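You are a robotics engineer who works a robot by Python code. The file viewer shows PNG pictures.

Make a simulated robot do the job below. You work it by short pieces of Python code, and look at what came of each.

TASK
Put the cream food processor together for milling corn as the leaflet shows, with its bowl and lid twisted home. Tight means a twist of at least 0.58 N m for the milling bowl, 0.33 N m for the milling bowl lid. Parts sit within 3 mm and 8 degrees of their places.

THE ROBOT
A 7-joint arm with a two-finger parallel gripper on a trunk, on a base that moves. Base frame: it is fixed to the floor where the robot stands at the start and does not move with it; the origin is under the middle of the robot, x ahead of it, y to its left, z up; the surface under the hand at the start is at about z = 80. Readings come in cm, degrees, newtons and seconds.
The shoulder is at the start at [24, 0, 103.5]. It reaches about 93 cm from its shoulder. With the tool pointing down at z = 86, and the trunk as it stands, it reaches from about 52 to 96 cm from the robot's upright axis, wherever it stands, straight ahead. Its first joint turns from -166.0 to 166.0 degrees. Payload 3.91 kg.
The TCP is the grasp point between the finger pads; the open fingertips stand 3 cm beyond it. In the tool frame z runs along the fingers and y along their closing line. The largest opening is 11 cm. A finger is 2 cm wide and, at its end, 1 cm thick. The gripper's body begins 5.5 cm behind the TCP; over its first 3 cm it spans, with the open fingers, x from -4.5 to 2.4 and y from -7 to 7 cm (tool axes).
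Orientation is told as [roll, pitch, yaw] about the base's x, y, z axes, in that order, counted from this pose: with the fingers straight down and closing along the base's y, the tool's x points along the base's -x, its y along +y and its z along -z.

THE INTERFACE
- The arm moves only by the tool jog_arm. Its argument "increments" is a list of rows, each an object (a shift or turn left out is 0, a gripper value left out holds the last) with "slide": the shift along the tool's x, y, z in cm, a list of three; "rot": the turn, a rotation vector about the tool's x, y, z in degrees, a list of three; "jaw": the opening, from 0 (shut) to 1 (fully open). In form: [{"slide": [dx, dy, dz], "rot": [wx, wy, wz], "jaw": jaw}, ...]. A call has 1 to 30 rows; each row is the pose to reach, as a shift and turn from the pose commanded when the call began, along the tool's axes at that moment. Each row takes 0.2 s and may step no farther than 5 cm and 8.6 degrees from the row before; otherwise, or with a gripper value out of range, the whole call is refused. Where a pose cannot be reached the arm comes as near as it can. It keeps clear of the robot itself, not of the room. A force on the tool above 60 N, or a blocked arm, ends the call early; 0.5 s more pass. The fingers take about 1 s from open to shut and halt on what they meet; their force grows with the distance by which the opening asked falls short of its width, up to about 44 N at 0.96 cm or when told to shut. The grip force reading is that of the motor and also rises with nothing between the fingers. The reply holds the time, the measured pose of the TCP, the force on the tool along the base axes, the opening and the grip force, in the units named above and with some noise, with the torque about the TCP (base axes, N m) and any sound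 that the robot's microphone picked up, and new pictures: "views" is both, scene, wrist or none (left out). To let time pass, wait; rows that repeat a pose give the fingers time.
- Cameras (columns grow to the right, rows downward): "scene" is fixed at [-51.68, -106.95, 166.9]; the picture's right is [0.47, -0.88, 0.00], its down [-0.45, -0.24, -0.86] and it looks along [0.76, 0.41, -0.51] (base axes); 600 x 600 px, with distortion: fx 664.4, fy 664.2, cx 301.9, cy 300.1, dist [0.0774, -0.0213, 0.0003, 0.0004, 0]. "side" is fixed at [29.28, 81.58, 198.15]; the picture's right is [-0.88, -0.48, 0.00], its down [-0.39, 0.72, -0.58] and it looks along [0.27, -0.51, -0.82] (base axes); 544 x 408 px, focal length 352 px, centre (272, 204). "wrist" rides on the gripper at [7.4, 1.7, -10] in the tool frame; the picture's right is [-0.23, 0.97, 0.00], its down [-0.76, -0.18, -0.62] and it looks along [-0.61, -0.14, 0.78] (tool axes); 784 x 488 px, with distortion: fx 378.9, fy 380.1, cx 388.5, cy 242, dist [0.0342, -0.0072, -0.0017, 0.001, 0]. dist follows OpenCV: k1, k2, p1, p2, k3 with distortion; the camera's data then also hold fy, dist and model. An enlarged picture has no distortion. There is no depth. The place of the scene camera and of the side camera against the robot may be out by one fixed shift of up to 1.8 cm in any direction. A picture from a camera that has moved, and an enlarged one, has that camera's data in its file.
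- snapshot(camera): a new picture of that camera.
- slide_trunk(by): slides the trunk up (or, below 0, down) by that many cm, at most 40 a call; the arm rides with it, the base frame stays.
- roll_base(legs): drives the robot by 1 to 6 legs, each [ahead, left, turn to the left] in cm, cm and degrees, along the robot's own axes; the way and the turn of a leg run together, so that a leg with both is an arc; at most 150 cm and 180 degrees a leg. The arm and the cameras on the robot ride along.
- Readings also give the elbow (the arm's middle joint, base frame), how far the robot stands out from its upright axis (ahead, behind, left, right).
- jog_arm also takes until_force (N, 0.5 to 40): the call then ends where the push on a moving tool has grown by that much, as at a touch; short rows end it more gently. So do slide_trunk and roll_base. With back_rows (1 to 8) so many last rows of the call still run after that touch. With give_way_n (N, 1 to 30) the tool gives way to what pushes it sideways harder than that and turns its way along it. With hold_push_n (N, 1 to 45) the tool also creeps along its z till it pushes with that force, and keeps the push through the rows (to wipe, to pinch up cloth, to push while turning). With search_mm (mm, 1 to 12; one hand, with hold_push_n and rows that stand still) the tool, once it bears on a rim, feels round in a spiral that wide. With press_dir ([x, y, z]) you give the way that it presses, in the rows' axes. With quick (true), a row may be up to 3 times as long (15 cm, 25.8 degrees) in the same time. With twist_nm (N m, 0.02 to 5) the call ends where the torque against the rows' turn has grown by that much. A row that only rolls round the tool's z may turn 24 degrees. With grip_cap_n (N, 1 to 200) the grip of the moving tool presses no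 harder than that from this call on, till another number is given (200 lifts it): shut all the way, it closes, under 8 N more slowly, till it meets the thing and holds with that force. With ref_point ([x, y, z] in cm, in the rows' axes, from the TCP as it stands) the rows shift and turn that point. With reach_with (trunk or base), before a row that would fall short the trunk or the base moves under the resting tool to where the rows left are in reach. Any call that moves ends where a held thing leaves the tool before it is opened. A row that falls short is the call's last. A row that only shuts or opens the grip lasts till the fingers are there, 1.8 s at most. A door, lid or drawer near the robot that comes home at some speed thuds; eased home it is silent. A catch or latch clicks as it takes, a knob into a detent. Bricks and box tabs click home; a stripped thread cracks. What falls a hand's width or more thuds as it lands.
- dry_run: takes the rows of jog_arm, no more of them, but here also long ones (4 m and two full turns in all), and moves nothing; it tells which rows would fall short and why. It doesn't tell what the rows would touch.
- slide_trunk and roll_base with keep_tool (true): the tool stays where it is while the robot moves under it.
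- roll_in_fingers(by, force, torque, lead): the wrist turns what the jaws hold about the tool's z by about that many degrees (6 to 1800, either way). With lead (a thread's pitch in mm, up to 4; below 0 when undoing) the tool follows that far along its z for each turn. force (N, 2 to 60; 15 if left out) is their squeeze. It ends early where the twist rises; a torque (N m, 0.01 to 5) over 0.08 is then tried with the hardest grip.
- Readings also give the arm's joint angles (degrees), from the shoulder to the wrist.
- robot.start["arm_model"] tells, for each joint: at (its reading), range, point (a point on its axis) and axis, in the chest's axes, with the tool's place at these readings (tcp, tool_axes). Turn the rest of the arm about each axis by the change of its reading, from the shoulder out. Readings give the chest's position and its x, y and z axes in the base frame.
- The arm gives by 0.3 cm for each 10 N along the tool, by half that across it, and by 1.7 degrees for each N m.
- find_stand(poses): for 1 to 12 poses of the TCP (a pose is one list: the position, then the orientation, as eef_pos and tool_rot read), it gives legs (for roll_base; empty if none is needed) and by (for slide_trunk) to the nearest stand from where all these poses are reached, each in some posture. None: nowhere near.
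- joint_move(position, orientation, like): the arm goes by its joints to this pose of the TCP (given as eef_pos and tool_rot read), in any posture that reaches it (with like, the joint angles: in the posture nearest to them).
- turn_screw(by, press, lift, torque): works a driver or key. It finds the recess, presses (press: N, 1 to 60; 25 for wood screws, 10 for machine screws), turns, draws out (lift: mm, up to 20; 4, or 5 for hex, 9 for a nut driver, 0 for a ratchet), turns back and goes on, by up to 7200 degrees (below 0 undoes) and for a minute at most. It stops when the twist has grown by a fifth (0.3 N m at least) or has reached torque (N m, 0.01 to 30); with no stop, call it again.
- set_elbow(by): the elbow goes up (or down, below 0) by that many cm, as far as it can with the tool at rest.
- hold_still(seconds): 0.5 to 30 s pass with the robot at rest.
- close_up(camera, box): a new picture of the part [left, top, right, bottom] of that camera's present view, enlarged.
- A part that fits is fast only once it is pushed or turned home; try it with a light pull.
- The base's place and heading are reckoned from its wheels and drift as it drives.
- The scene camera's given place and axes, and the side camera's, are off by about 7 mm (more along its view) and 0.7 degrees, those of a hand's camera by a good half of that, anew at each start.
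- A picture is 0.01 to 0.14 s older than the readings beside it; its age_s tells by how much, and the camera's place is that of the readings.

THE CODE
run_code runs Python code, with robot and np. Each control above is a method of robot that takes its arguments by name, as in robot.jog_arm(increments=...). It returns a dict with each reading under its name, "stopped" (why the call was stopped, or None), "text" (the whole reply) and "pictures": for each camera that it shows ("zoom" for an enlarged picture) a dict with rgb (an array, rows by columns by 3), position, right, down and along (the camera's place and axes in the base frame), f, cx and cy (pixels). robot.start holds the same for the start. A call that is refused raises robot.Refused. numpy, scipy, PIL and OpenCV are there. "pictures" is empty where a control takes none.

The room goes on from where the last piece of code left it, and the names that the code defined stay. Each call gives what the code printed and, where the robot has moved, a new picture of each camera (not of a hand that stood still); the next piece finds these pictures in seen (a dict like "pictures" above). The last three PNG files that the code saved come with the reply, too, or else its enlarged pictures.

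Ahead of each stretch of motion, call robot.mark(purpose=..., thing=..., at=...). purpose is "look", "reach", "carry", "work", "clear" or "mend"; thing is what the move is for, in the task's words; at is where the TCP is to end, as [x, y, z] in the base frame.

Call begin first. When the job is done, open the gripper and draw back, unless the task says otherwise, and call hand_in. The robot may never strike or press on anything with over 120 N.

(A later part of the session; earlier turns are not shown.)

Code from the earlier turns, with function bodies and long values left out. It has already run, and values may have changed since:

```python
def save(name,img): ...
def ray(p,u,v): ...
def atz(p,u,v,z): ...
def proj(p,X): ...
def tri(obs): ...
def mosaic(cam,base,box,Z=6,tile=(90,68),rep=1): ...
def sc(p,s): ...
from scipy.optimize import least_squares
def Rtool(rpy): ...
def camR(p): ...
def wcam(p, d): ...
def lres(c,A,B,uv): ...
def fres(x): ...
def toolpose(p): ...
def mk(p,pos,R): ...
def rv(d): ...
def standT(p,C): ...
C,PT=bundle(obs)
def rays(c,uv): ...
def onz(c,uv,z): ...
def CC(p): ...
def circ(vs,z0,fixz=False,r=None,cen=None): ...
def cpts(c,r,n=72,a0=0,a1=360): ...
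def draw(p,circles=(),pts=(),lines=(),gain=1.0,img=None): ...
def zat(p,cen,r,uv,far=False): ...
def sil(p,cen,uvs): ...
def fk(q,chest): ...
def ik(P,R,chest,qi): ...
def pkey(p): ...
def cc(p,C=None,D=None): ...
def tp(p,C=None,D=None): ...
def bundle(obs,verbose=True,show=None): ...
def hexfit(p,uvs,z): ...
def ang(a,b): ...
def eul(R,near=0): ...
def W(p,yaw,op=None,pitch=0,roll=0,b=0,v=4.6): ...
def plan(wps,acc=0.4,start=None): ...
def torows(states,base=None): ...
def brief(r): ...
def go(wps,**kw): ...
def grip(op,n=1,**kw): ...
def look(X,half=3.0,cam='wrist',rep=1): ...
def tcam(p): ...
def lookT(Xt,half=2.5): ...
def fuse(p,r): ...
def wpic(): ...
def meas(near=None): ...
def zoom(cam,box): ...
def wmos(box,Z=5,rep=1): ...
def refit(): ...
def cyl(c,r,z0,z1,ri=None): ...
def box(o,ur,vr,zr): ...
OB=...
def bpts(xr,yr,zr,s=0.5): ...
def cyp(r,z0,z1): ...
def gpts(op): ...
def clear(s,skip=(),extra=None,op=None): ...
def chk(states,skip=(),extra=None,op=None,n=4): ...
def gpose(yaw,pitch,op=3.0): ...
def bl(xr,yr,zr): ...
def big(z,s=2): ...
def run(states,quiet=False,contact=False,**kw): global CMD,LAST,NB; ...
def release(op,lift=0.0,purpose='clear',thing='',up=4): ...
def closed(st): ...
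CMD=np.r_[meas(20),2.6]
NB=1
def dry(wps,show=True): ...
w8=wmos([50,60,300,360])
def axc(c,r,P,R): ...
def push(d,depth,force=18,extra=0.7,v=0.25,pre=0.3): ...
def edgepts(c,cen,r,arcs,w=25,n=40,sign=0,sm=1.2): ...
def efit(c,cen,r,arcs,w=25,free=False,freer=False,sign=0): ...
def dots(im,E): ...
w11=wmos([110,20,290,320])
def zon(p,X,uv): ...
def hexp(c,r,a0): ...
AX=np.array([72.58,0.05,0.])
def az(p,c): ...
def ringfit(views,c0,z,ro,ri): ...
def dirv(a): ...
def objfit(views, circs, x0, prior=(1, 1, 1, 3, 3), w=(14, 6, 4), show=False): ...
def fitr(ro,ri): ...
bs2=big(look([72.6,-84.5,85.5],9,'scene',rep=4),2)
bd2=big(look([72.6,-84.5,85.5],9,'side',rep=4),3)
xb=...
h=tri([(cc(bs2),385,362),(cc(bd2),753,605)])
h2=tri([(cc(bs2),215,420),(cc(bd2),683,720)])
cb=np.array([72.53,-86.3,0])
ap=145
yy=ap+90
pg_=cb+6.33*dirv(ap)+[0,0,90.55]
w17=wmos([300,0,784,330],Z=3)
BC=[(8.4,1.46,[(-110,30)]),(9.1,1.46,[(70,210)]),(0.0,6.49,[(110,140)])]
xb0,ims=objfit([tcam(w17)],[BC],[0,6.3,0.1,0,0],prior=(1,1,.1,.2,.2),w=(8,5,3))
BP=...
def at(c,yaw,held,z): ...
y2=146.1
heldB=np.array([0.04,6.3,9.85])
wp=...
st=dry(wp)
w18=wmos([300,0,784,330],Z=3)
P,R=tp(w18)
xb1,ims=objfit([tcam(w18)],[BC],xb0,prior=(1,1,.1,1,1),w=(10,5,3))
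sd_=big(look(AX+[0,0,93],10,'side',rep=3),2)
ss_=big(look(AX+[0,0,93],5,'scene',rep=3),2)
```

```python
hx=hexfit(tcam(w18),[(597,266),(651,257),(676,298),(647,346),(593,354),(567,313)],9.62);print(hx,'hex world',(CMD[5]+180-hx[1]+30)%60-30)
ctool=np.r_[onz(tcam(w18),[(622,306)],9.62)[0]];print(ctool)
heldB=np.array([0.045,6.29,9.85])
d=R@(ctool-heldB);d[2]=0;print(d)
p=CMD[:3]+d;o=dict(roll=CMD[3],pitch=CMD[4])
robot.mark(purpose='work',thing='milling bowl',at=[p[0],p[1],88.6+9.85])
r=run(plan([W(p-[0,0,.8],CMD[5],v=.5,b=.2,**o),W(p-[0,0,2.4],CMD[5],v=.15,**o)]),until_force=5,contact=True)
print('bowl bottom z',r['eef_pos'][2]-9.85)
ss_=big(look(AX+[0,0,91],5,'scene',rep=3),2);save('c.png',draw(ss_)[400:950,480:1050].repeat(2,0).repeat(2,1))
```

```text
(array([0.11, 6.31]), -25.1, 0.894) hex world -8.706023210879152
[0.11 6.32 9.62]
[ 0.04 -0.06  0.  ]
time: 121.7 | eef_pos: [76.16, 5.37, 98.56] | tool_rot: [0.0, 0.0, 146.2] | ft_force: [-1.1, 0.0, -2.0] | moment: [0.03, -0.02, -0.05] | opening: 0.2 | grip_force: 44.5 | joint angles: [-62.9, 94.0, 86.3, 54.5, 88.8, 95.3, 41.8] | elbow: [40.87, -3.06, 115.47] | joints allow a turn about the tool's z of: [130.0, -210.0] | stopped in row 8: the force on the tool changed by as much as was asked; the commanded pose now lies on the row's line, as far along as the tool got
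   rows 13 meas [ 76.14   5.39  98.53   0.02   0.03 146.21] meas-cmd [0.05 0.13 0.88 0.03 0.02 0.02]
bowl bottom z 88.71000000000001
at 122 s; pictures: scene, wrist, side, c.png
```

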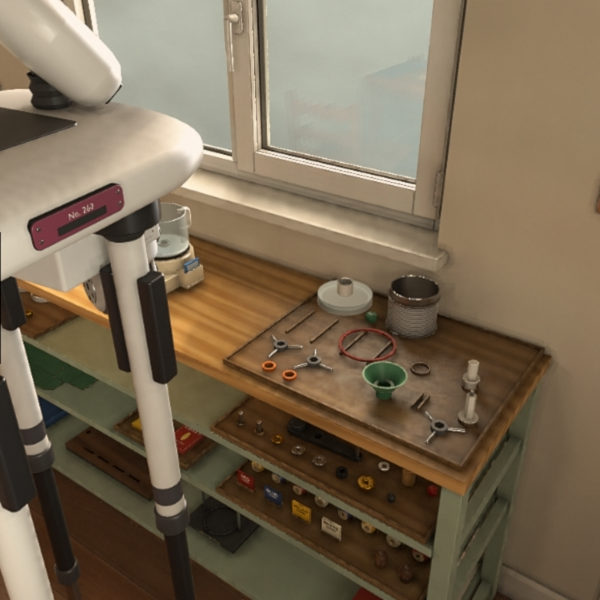

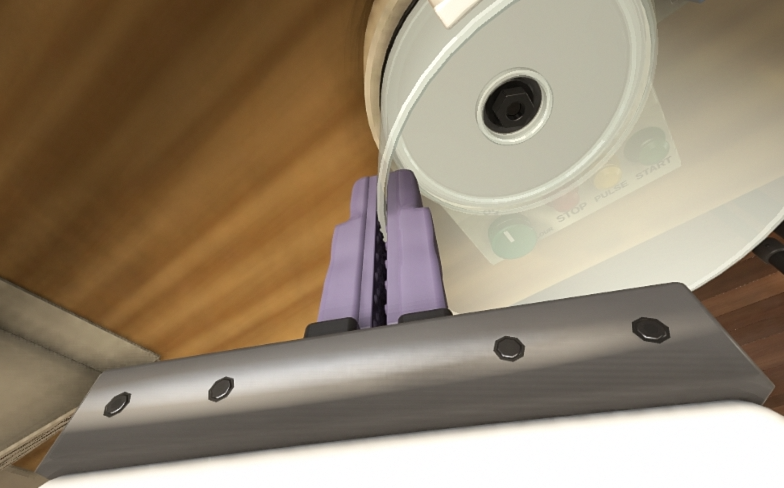

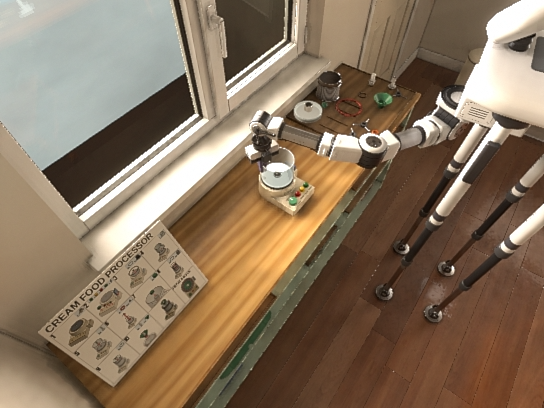

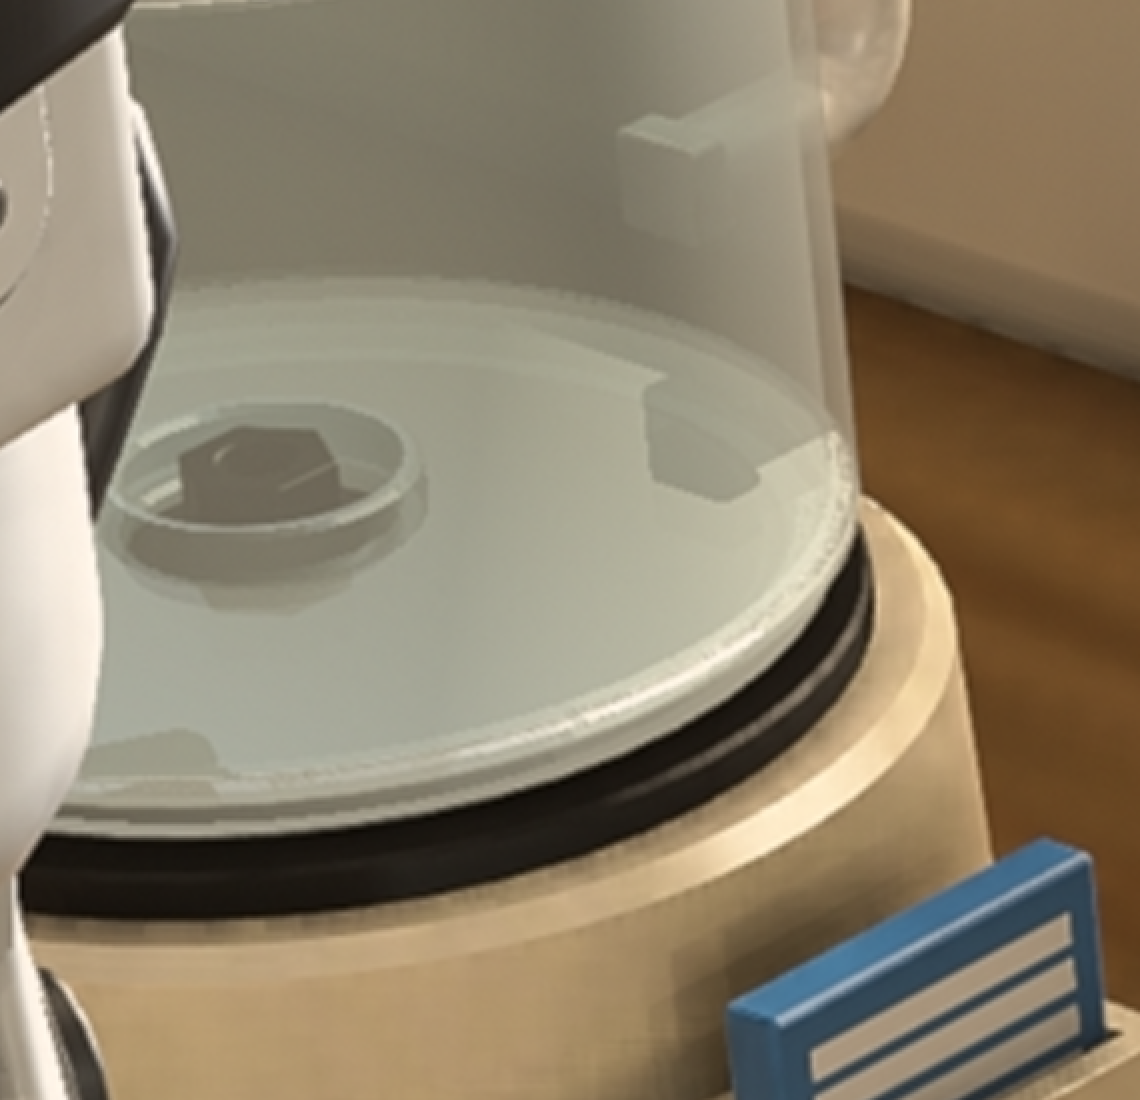

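```python
def axtorque(r,ref):
    Rr=Rtool(r['tool_rot']);arm=-(Rr@np.array(ref))/100
    F=np.array(r.get('mean force',r['ft_force']));return np.array(r['moment'])+np.cross(arm,F)
def twist(angs,ref,jaw=0.0,dz=None,**kw):
    global CMD,LAST,NB
    rows=[dict(slide=[0,0,0 if dz is None else float(dz[i])],rot=[0,0,float(a)],jaw=jaw) for i,a in enumerate(angs)]
    r=robot.jog_arm(increments=rows,ref_point=[float(x) for x in ref],**kw);LAST=r
    y0=CMD[5];m=meas(y0-angs[-1]/2);F=np.array(r.get('mean force',r['ft_force']));zt=Rtool(m[3:6])[:,2]
    if r['stopped'] or 'hold_push_n' in kw:
        CMD[:6]=m;CMD[:3]-=0.015*F+0.015*(F@zt)*zt;NB=1
    else:
        Rb=Rtool(CMD[3:6]);c=CMD[:3]+Rb@(np.array(ref)+rows[-1]['slide']);Rn=Rb@rv([0,0,angs[-1]]);CMD[:3]=c-Rn@ref;CMD[3:6]=eul(Rn,y0-angs[-1])
    print(brief(r));print('   yaw',round(m[5],1),'turned',round(y0-m[5],1),'axis at',m[:3]+Rtool(m[3:6])@np.array(ref),'torque about axis',axtorque(r,ref))
    return r
refB=[0.045,6.29,9.6]
robot.mark(purpose='work',thing='milling bowl',at=list(at(AX,56.1,heldB,88.6)))
r=twist(np.arange(1,31)*2.0,refB,hold_push_n=4,twist_nm=0.35)
```

```text
time: 127.7 | eef_pos: [78.84, 0.71, 98.28] | tool_rot: [0.1, 0.0, 95.0] | ft_force: [-1.5, 1.5, -2.2] | moment: [0.09, -0.02, 0.05] | opening: 0.2 | grip_force: 43.7 | joint angles: [-58.7, 94.0, 86.6, 55.4, 88.6, 95.0, 88.0] | elbow: [43.05, -4.84, 115.67] | joints allow a turn about the tool's z of: [80.0, -260.0] | stopped in row 28: the torque grew by the amount asked; the commanded pose is now the measured one
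   yaw 95.0 turned 51.2 axis at [72.59  0.11 88.71] torque about axis [-0.07 -0.03  0.15]
at 128 s; pictures: scene, wrist, side
```

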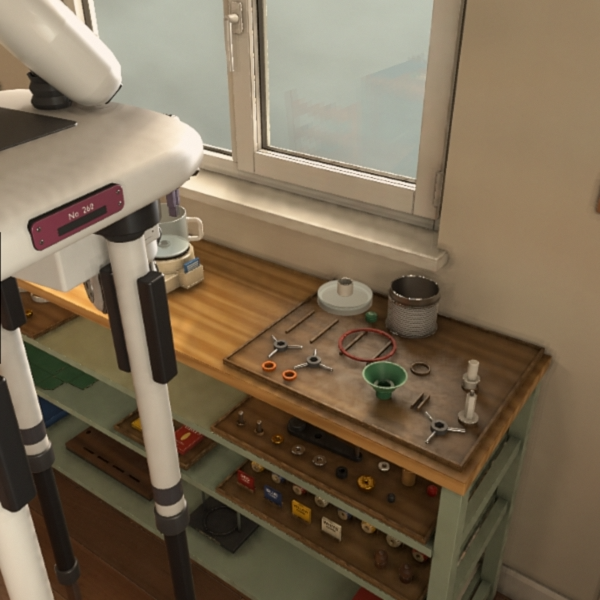

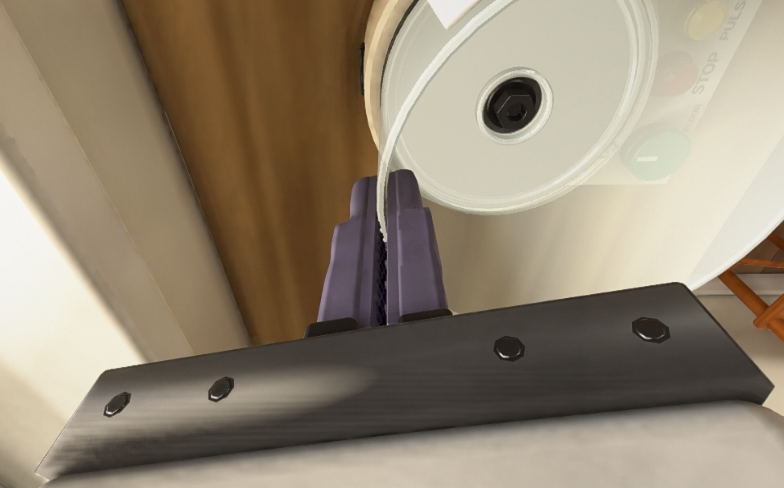

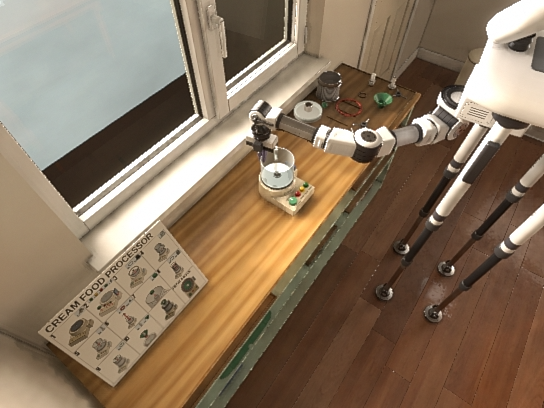

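```python
r=twist(list(np.arange(1,7)*1.0)+[6,6,6],refB,twist_nm=0.65)
```

```text
time: 129.0 | eef_pos: [78.92, 0.74, 98.31] | tool_rot: [0.0, 0.0, 94.1] | ft_force: [-0.8, 1.1, -2.5] | moment: [0.08, 0.0, 0.29] | opening: 0.2 | grip_force: 44.0 | joint angles: [-58.7, 94.0, 86.6, 55.5, 88.6, 95.0, 88.8] | elbow: [43.05, -4.84, 115.67] | joints allow a turn about the tool's z of: [80.0, -260.0] | stopped in row 4: the torque grew by the amount asked; the commanded pose is now the measured one
   yaw 94.1 turned 0.9 axis at [72.62  0.22 88.71] torque about axis [-0.04  0.08  0.36]
at 129 s; pictures: scene, wrist, side
```

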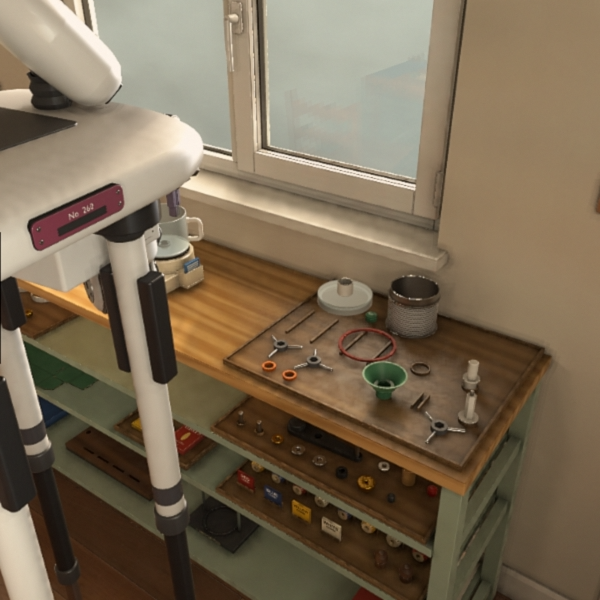

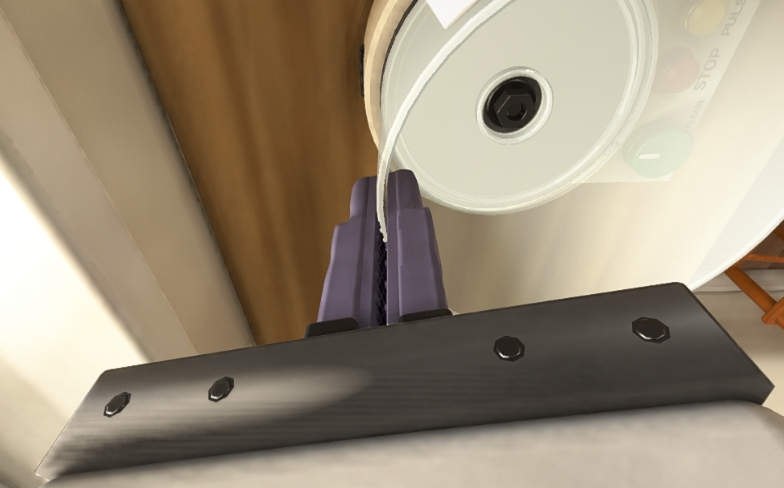

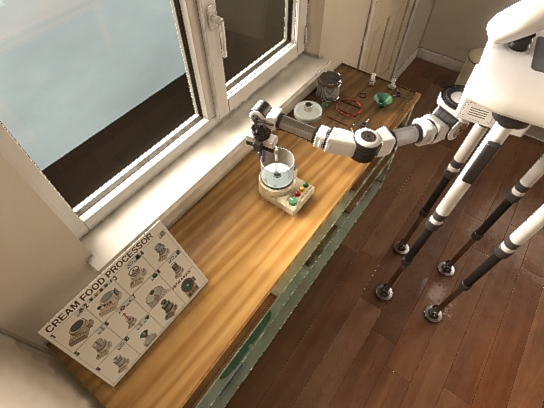

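```python
ss_=big(look(AX+[0,0,91],5,'scene',rep=3),2);sd_=big(look(AX+[0,0,91],9,'side',rep=3),2)
save('c.png',draw(ss_,circles=[[*AX[:2],88.6,6.5],[*AX[:2],88.0,7.07]])[250:950,480:1100].repeat(2,0).repeat(2,1));save('b.png',draw(sd_,pts=[PT['boxN'],PT['boxFar'],PT['off']],circles=[[*AX[:2],88.0,7.07]]))
```

```text
at 129 s; pictures: c.png, b.png
```

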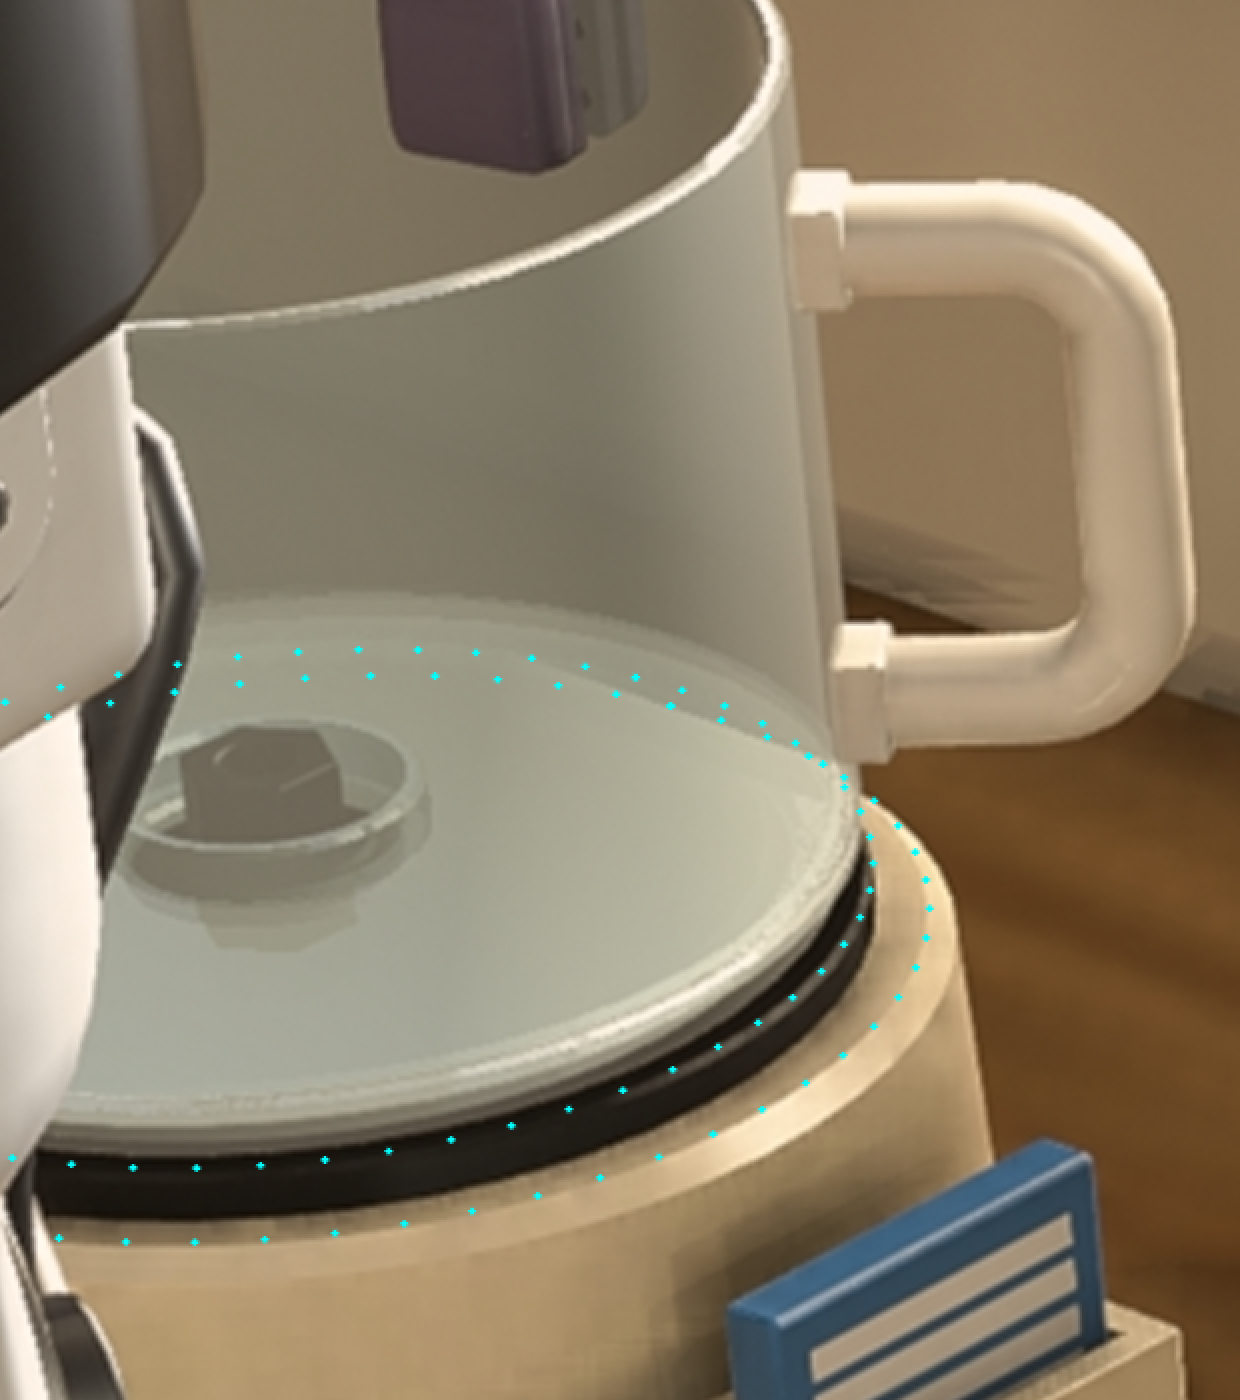

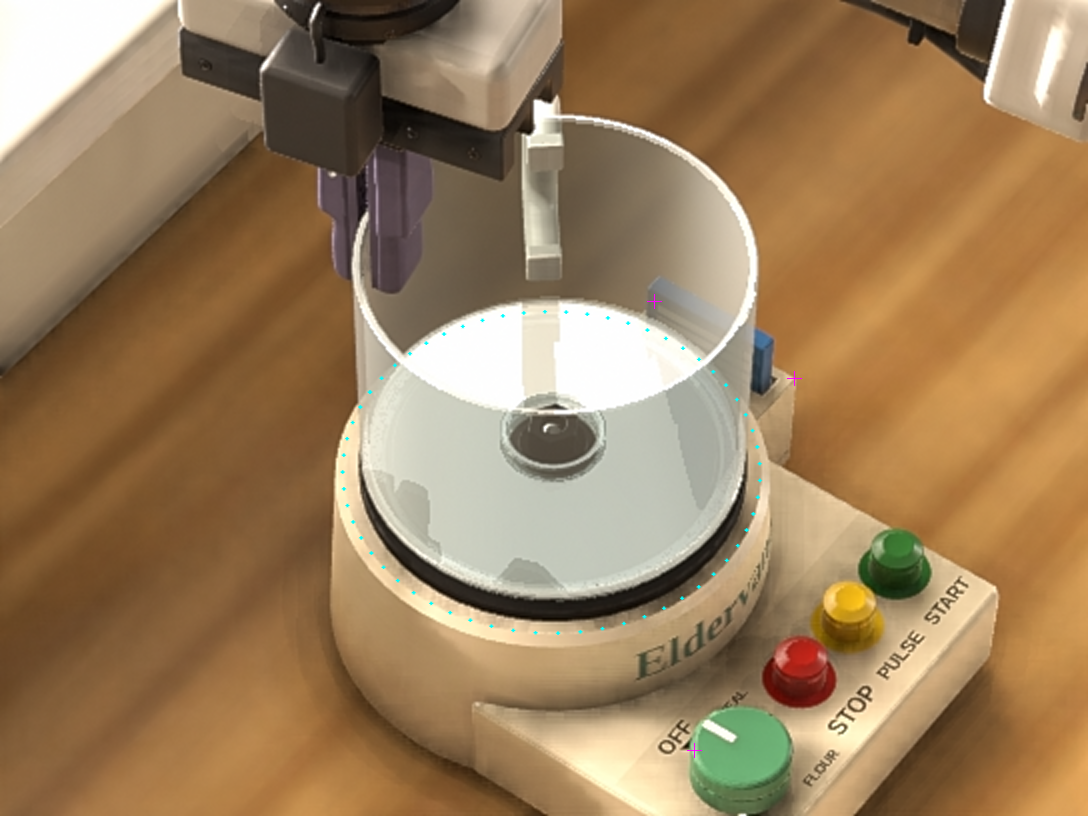

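```python
robot.mark(purpose='mend',thing='milling bowl',at=list(at(AX,150,heldB,89.4)))
a=-np.r_[1.5,4,8,np.arange(13,54,5),56,57]
r=twist(a,refB,dz=np.maximum(a/52,-1.1)*0.3,twist_nm=2.0)
if not r['stopped']:
    o=dict(roll=CMD[3],pitch=CMD[4])
    r=run(plan([W(CMD[:3]+[0,0,0.7],CMD[5],v=.25,**o)]),until_force=6,contact=True)
```

```text
time: 132.3 | eef_pos: [75.72, 5.71, 98.62] | tool_rot: [0.1, -0.3, 150.7] | ft_force: [-0.4, 0.2, -2.1] | moment: [0.05, -0.03, 0.03] | opening: 0.2 | grip_force: 44.0 | joint angles: [-63.4, 94.6, 87.3, 54.8, 87.9, 95.1, 37.6] | elbow: [40.57, -2.97, 116.06] | joints allow a turn about the tool's z of: [130.0, -210.0]
   yaw 150.8 turned -56.7 axis at [72.66  0.22 89.01] torque about axis [-0.08 -0.    0.06]
time: 133.4 | eef_pos: [75.74, 5.57, 99.32] | tool_rot: [0.0, -0.3, 150.7] | ft_force: [0.2, 0.0, -1.6] | moment: [0.15, -0.09, -0.05] | opening: 0.2 | grip_force: 44.1 | joint angles: [-63.3, 95.2, 87.0, 54.7, 87.6, 95.6, 37.6] | elbow: [40.78, -3.14, 116.13] | joints allow a turn about the tool's z of: [130.0, -210.0]
   rows 3 meas [ 75.73   5.59  99.33   0.04  -0.25 150.63] meas-cmd [ 0.09 -0.15 -0.07 -0.01 -0.26 -0.47]
at 133 s; pictures: scene, wrist, side
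```

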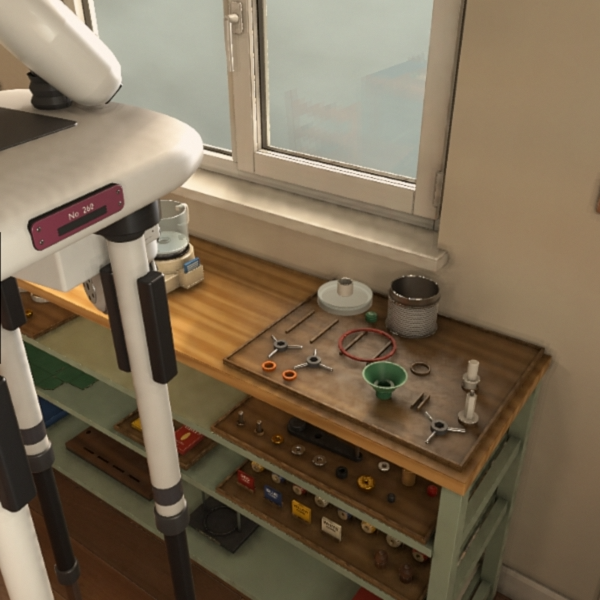

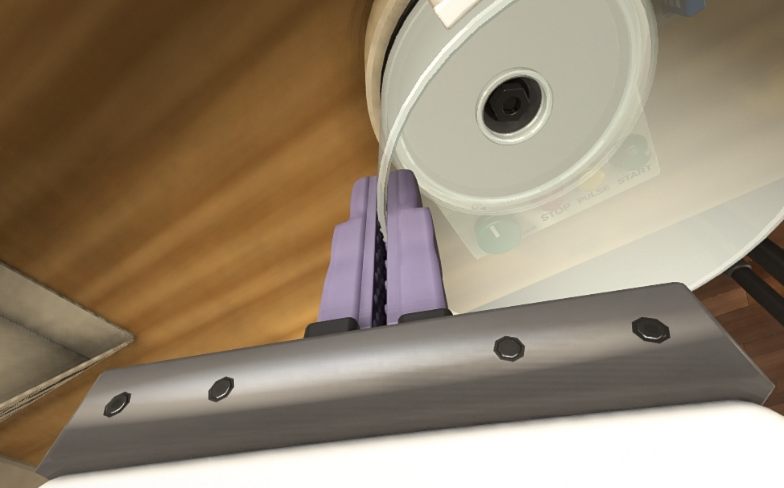

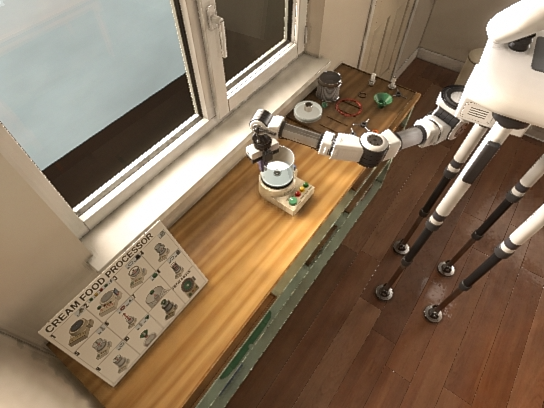

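```python
m=meas();CMD[:6]=0.5*(m+CMD[:6])
ys=np.linspace(CMD[5],108.1,13)[1:]
wp=[W(at(AX,y_,heldB,89.5),y_,b=0.5) for y_ in ys];wp[-1]['b']=0
r=run(dry(wp),contact=True)
w19=wmos([420,20,620,190],Z=5);P,R=tp(w19)
xb1,ims=objfit([tcam(w19)],[BC[:2]],[0.045,6.29,0.05,0,0],prior=(1,1,.01,.01,.01),w=(12,5,3));cexp=R.T@(AX+[0,0,90.42]-P);print('axis in tool',cexp)
save('a.png',draw(tcam(w19),lines=[hexp(cexp,.9,CMD[5]+180+8.7),cpts(cexp,.45)],circles=[[*xb1[:2],8.45,1.46]],gain=1.0))
```

```text
8 every row is in reach
time: 135.5 | eef_pos: [78.56, 2.08, 99.37] | tool_rot: [0.2, 0.2, 108.0] | ft_force: [-0.4, 0.4, -1.8] | moment: [0.05, -0.14, -0.01] | opening: 0.2 | grip_force: 43.6 | joint angles: [-58.6, 95.1, 86.9, 52.8, 87.6, 95.6, 77.5] | elbow: [43.03, -4.65, 116.31] | joints allow a turn about the tool's z of: [90.0, -250.0]
   rows 8 meas [ 78.56   2.1   99.37   0.16   0.23 108.06] meas-cmd [ 0.01  0.05  0.02  0.16  0.23 -0.04]
fit [ 0.07  6.3   0.04 -0.   -0.  ] med|r| px 0.97 n 109
axis in tool [0.06 6.29 8.97]
at 136 s; pictures: scene, wrist, side, a.png
```

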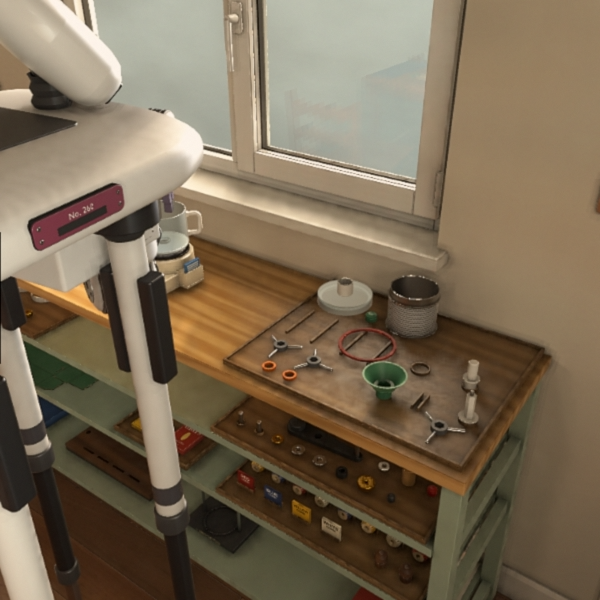

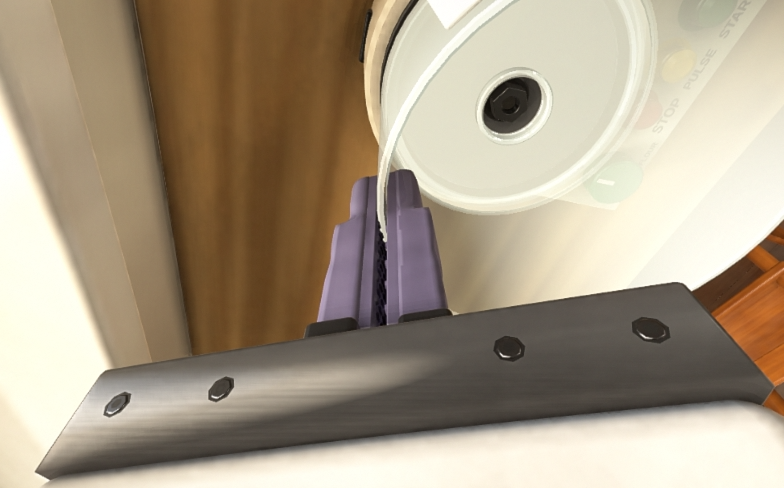

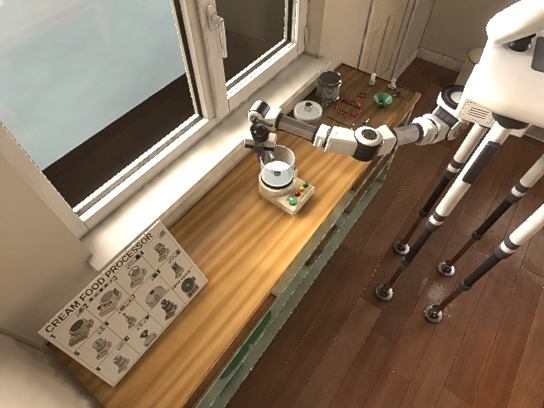

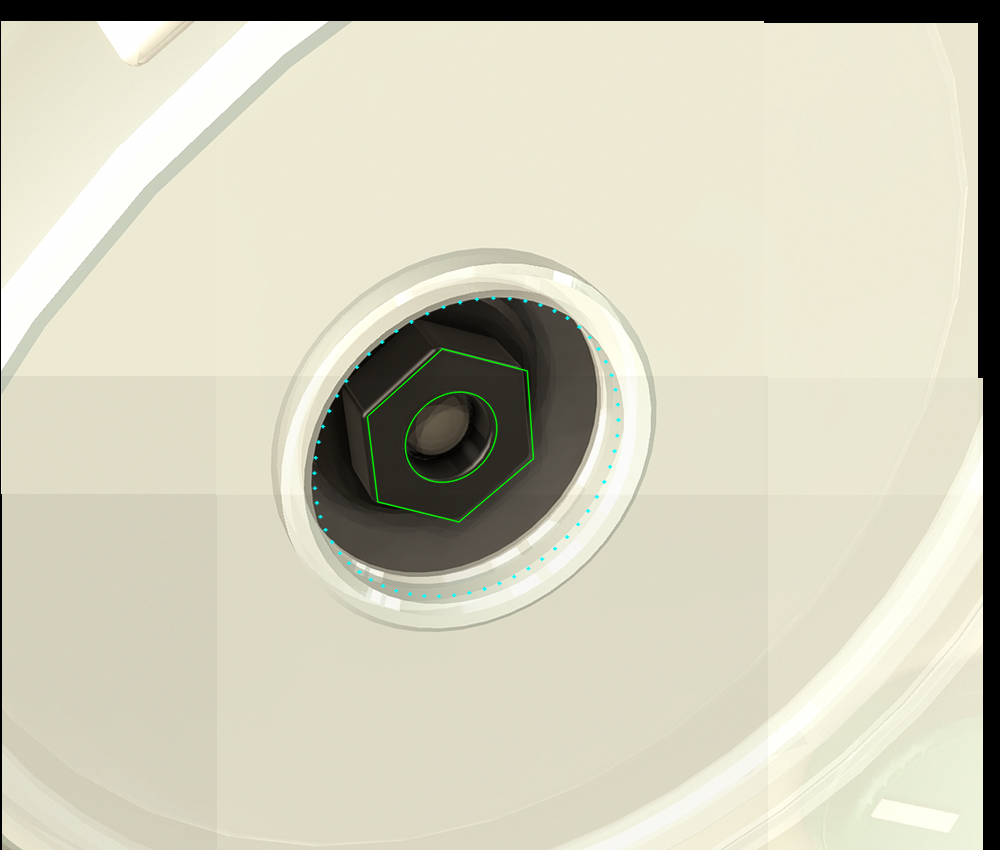

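```python
robot.mark(purpose='work',thing='milling bowl',at=list(at(AX,56.1,heldB,88.45)))
o=dict(roll=CMD[3],pitch=CMD[4])
r=run(plan([W(CMD[:3]-[0,0,1.5],CMD[5],v=.15,**o)]),until_force=5,contact=True)
print('bowl bottom z',r['eef_pos'][2]-9.85)
if r['eef_pos'][2]-9.85<88.85:
    r=twist(np.r_[2,np.arange(5,45,3.3),np.arange(47,61,1.0)],refB,hold_push_n=4,twist_nm=0.72)
```

```text
time: 137.3 | eef_pos: [78.71, 2.06, 98.5] | tool_rot: [0.1, 0.1, 107.9] | ft_force: [0.0, -1.0, -3.3] | moment: [0.1, -0.02, 0.02] | opening: 0.2 | grip_force: 43.8 | joint angles: [-58.8, 94.5, 87.3, 53.3, 87.9, 94.9, 77.3] | elbow: [43.15, -4.71, 115.43] | joints allow a turn about the tool's z of: [90.0, -250.0] | stopped in row 7: the force on the tool changed by as much as was asked; the commanded pose now lies on the row's line, as far along as the tool got
   rows 10 meas [ 78.68   2.07  98.51   0.     0.11 107.9 ] meas-cmd [ 0.14  0.02  0.66  0.    0.11 -0.2 ]
bowl bottom z 88.65
time: 144.2 | eef_pos: [77.9, -3.68, 98.3] | tool_rot: [0.1, -0.1, 53.9] | ft_force: [4.1, -0.6, -2.3] | moment: [0.0, 0.05, 0.36] | opening: 0.2 | grip_force: 44.1 | joint angles: [-61.8, 94.2, 86.7, 67.2, 87.4, 94.6, 120.2] | elbow: [41.51, -3.63, 116.03] | joints allow a turn about the tool's z of: [50.0, -290.0] | stopped in row 25: the torque grew by the amount asked; the commanded pose is now the measured one
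   yaw 53.9 turned 54.0 axis at [72.75  0.03 88.72] torque about axis [0.14 0.56 0.48]
at 144 s; pictures: scene, wrist, side
```

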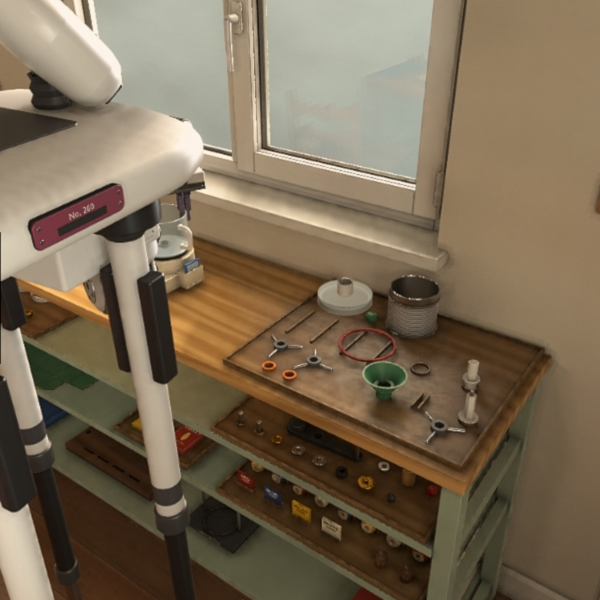

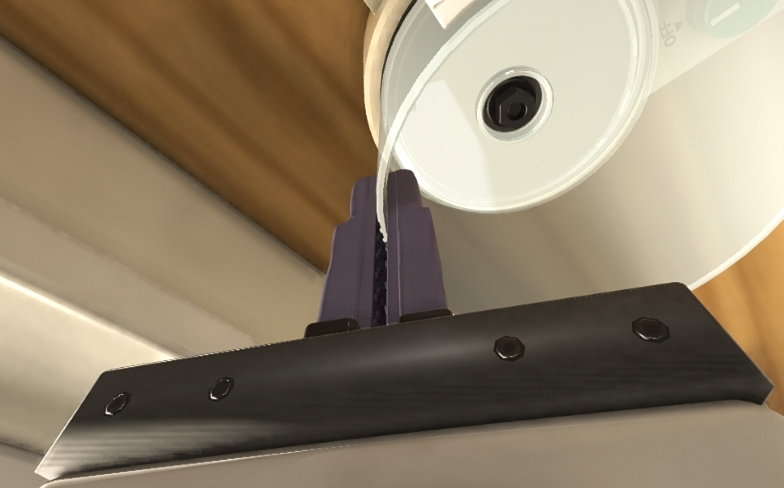

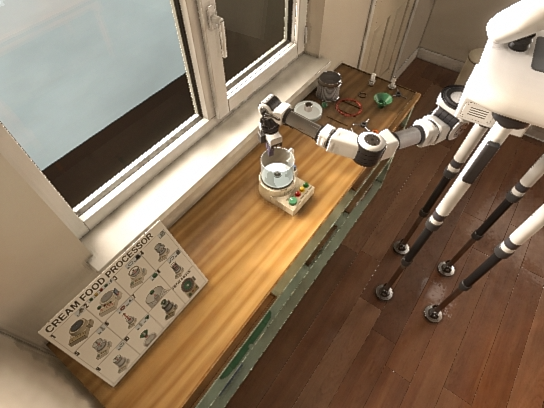

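```python
r=twist([0.5,0.9,0.9,0.9,0.9],refB)
```

```text
time: 145.2 | eef_pos: [77.9, -3.68, 98.3] | tool_rot: [0.0, -0.1, 53.7] | ft_force: [4.7, -0.7, -1.8] | mean force: [4.32, 1.02, -2.15] | moment: [-0.02, -0.02, 0.6] | opening: 0.2 | grip_force: 43.5 | joint angles: [-61.8, 94.2, 86.7, 67.2, 87.4, 94.6, 120.5] | elbow: [41.74, -3.76, 115.79] | joints allow a turn about the tool's z of: [50.0, -290.0]
   yaw 53.7 turned 0.3 axis at [72.79  0.05 88.72] torque about axis [-0.04  0.5   0.81]
at 145 s; pictures: scene, wrist, side
```

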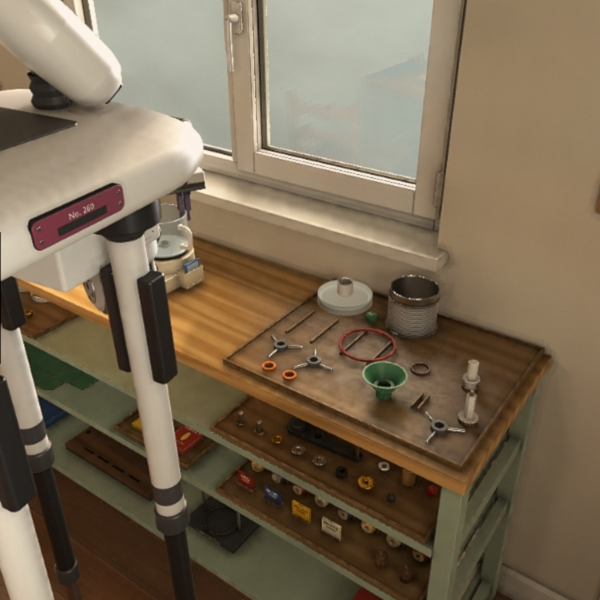

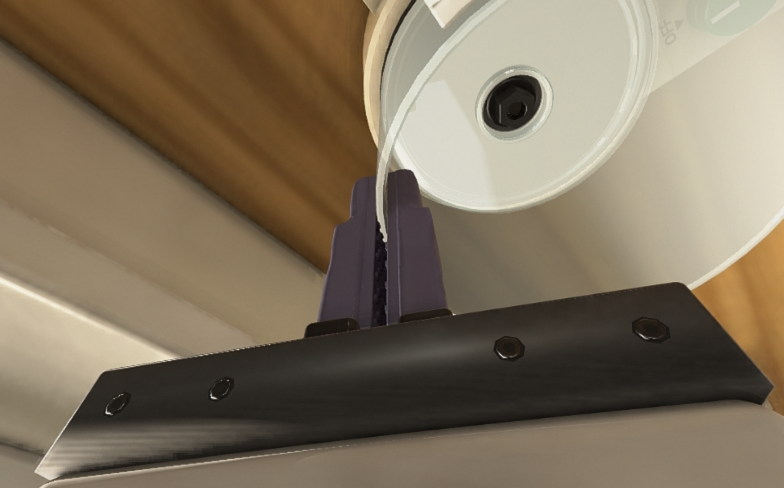

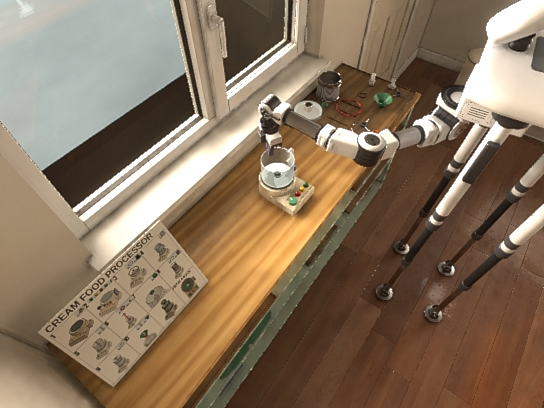

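```python
robot.mark(purpose='clear',thing='milling bowl',at=list(CMD[:3]+[0,0,5]))
r=grip(2.0)
sh=PT['shaft'];print(sh)
save('a.png',draw(w11,pts=[sh,PT['b3']],gain=1.2))
T=[(118,1317),(192,1294),(298,1333),(321,1391),(248,1412)];B=[(404,971),(469,951),(547,990),(565,1042)]
def hexpart(p,uvs,z,cen):
    P=onz(CC(p),uvs,z)[:,:2]
    def res(x):
        a=np.radians(x[2]);d=P-x[:2];k=np.round((np.arctan2(d[:,1],d[:,0])-a)/(np.pi/3));return (d-x[3]*np.c_[np.cos(a+k*np.pi/3),np.sin(a+k*np.pi/3)]).ravel()
    d=P-np.array(cen[:2]);a0=np.degrees(np.angle(np.exp(6j*np.arctan2(d[:,1],d[:,0])).mean())/6)
    s=least_squares(res,[cen[0],cen[1],a0,.9]);return s.x,round(float(np.std(s.fun)),3)
for z in (87.1,87.3): print(z,hexpart(w8,T,z,sh))
for z in (81.9,82.1): print(z,hexpart(w8,B,z,sh))
```

```text
time: 146.1 | eef_pos: [77.73, -3.9, 98.36] | tool_rot: [-0.1, -0.1, 52.7] | ft_force: [-0.7, 0.7, 0.1] | mean force: [1.45, -0.2, -0.75] | moment: [0.03, 0.01, -0.01] | opening: 2.02 | grip_force: 0.0 | joint angles: [-61.8, 94.2, 86.7, 67.5, 87.4, 94.6, 121.3] | elbow: [41.56, -3.55, 115.75] | joints allow a turn about the tool's z of: [50.0, -290.0]
   rows 1 meas [77.72 -3.86 98.38 -0.03 -0.07 52.75] meas-cmd [-0.03 -0.14 -0.01 -0.08 -0.01 -0.29]
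[ 51.05 -88.49  88.23]
87.1 (array([ 51.29, -88.67,  -7.58,   0.92]), 0.015)
87.3 (array([ 51.04, -88.43,  -7.58,   0.91]), 0.015)
81.9 (array([ 51.02, -88.45,  22.56,   0.79]), 0.17)
82.1 (array([ 51.16, -88.53,  -7.  ,   0.9 ]), 0.025)
at 146 s; pictures: scene, wrist, side, a.png
```

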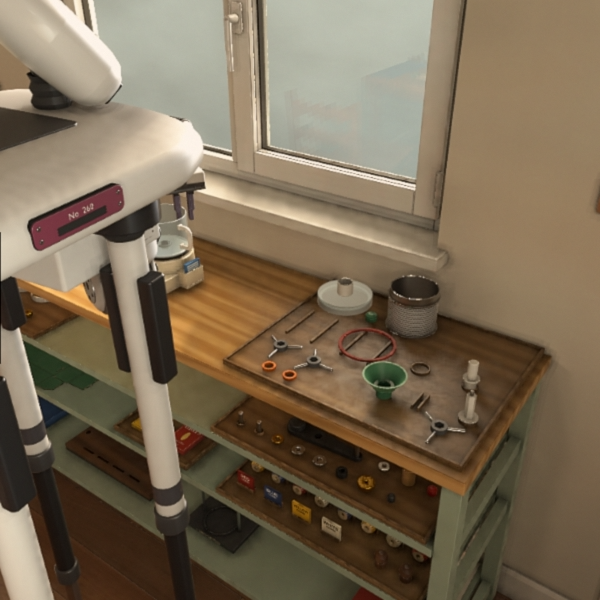

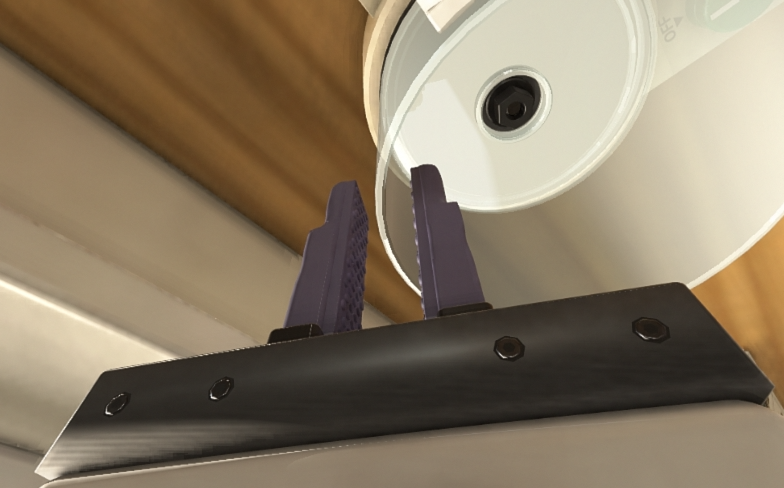

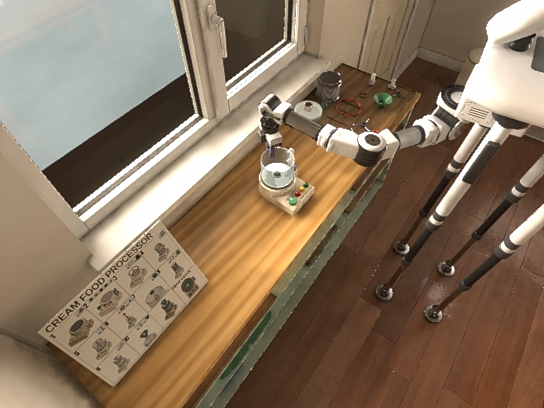

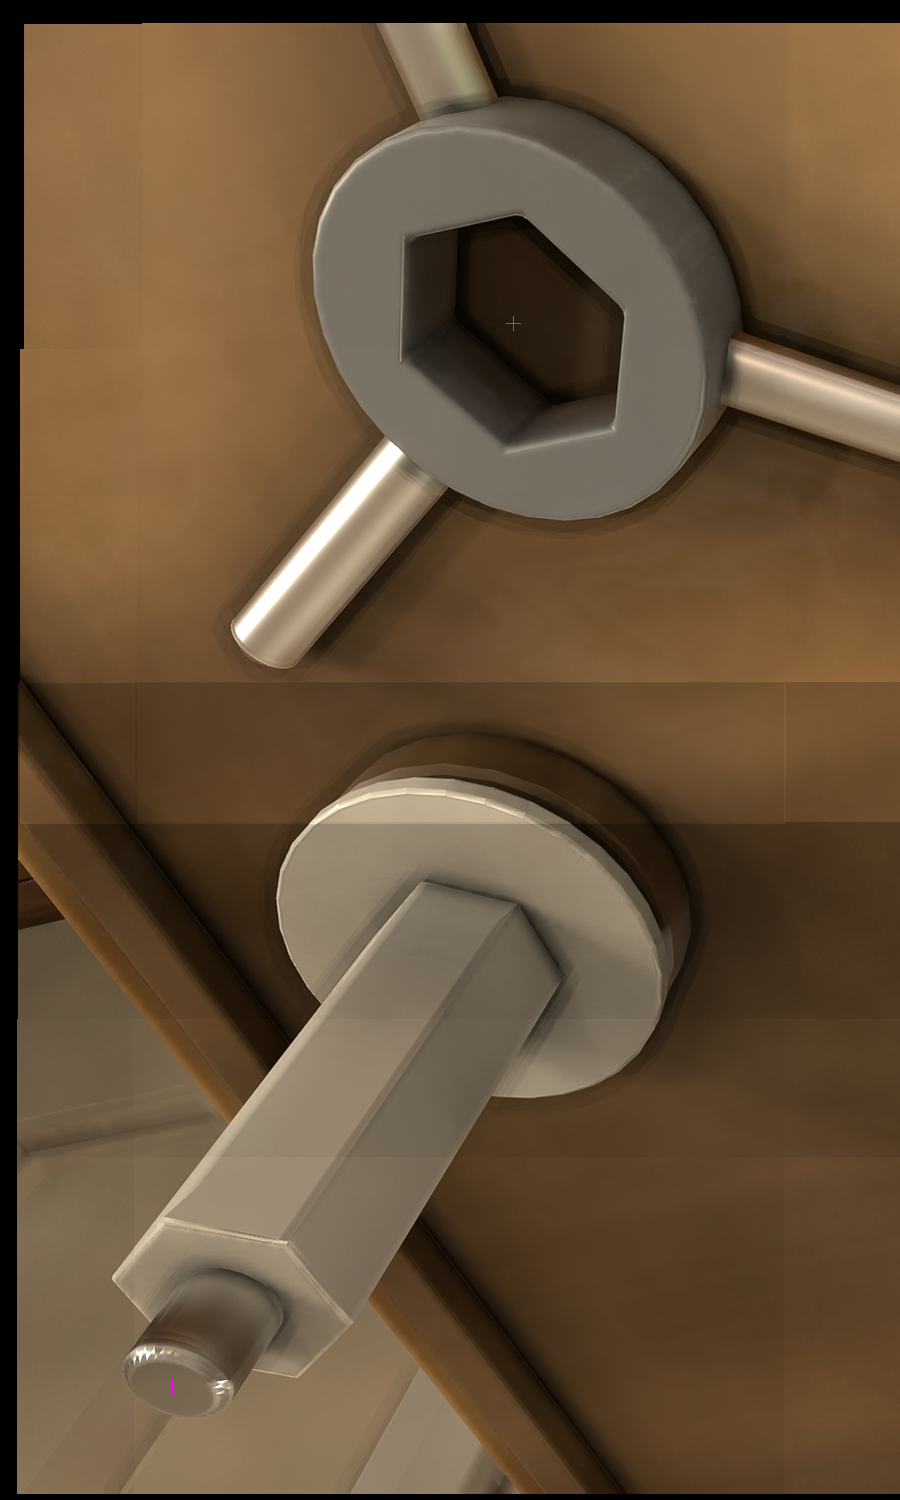

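```python
for k in ('bowl','handle'): del OB[k]
OB['bowl']=cyl(AX,6.5,88.4,98.2,6.2);OB['handle']=cyl(AX+dirv(-100)*8.7,1.7,90.3,97)
yy=52.4;pg_=np.array([sh[0],sh[1],88.1])
wp=[W(CMD[:3]+[0,0,7],53,2.0,b=2.5),W([66,-40,104],53,3,b=15),W(pg_+[0,0,10],yy,3.0,0,b=4),W(pg_+[0,0,3],yy,3.0,b=1,v=3),W(pg_,yy,2.8,v=1.5)]
st=dry(wp);chk(st[1:],n=5,skip=('shaft',))
robot.mark(purpose='reach',thing='hexagonal shaft',at=list(pg_))
r=run(closed(st))
z2=big(lookT([0.3,0,3.5],3.6),1.7)
save('a.png',draw(tcam(z2),lines=[hexp([0,0,.82],.91,0),cpts([0,0,-.13],.27),cpts([0,0,5.9],1.82)],gain=1.2))
```

```text
27 every row is in reach
clearance [('bowl', (2.11, 0)), ('shaftfl', (3.1, 25)), ('floor', (4.38, 25)), ('handle', (5.24, 2)), ('push', (6.62, 25))]
time: 152.2 | eef_pos: [50.41, -88.45, 90.42] | tool_rot: [-2.4, 0.1, 51.9] | ft_force: [6.6, -4.2, 42.7] | mean force: [4.59, -2.86, 41.11] | moment: [-0.13, -0.4, -0.03] | opening: 0.69 | grip_force: 44.2 | joint angles: [26.0, 94.7, 99.9, 74.1, 84.5, 80.7, 28.6] | elbow: [52.35, -52.52, 115.34] | joints allow a turn about the tool's z of: [140.0, -200.0]
   rows 29 meas [ 50.43 -88.45  90.4   -2.35   0.07  51.93] meas-cmd [-0.63  0.03  2.3  -2.35  0.07 -0.47]
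at 152 s; pictures: scene, wrist, side, a.png
```

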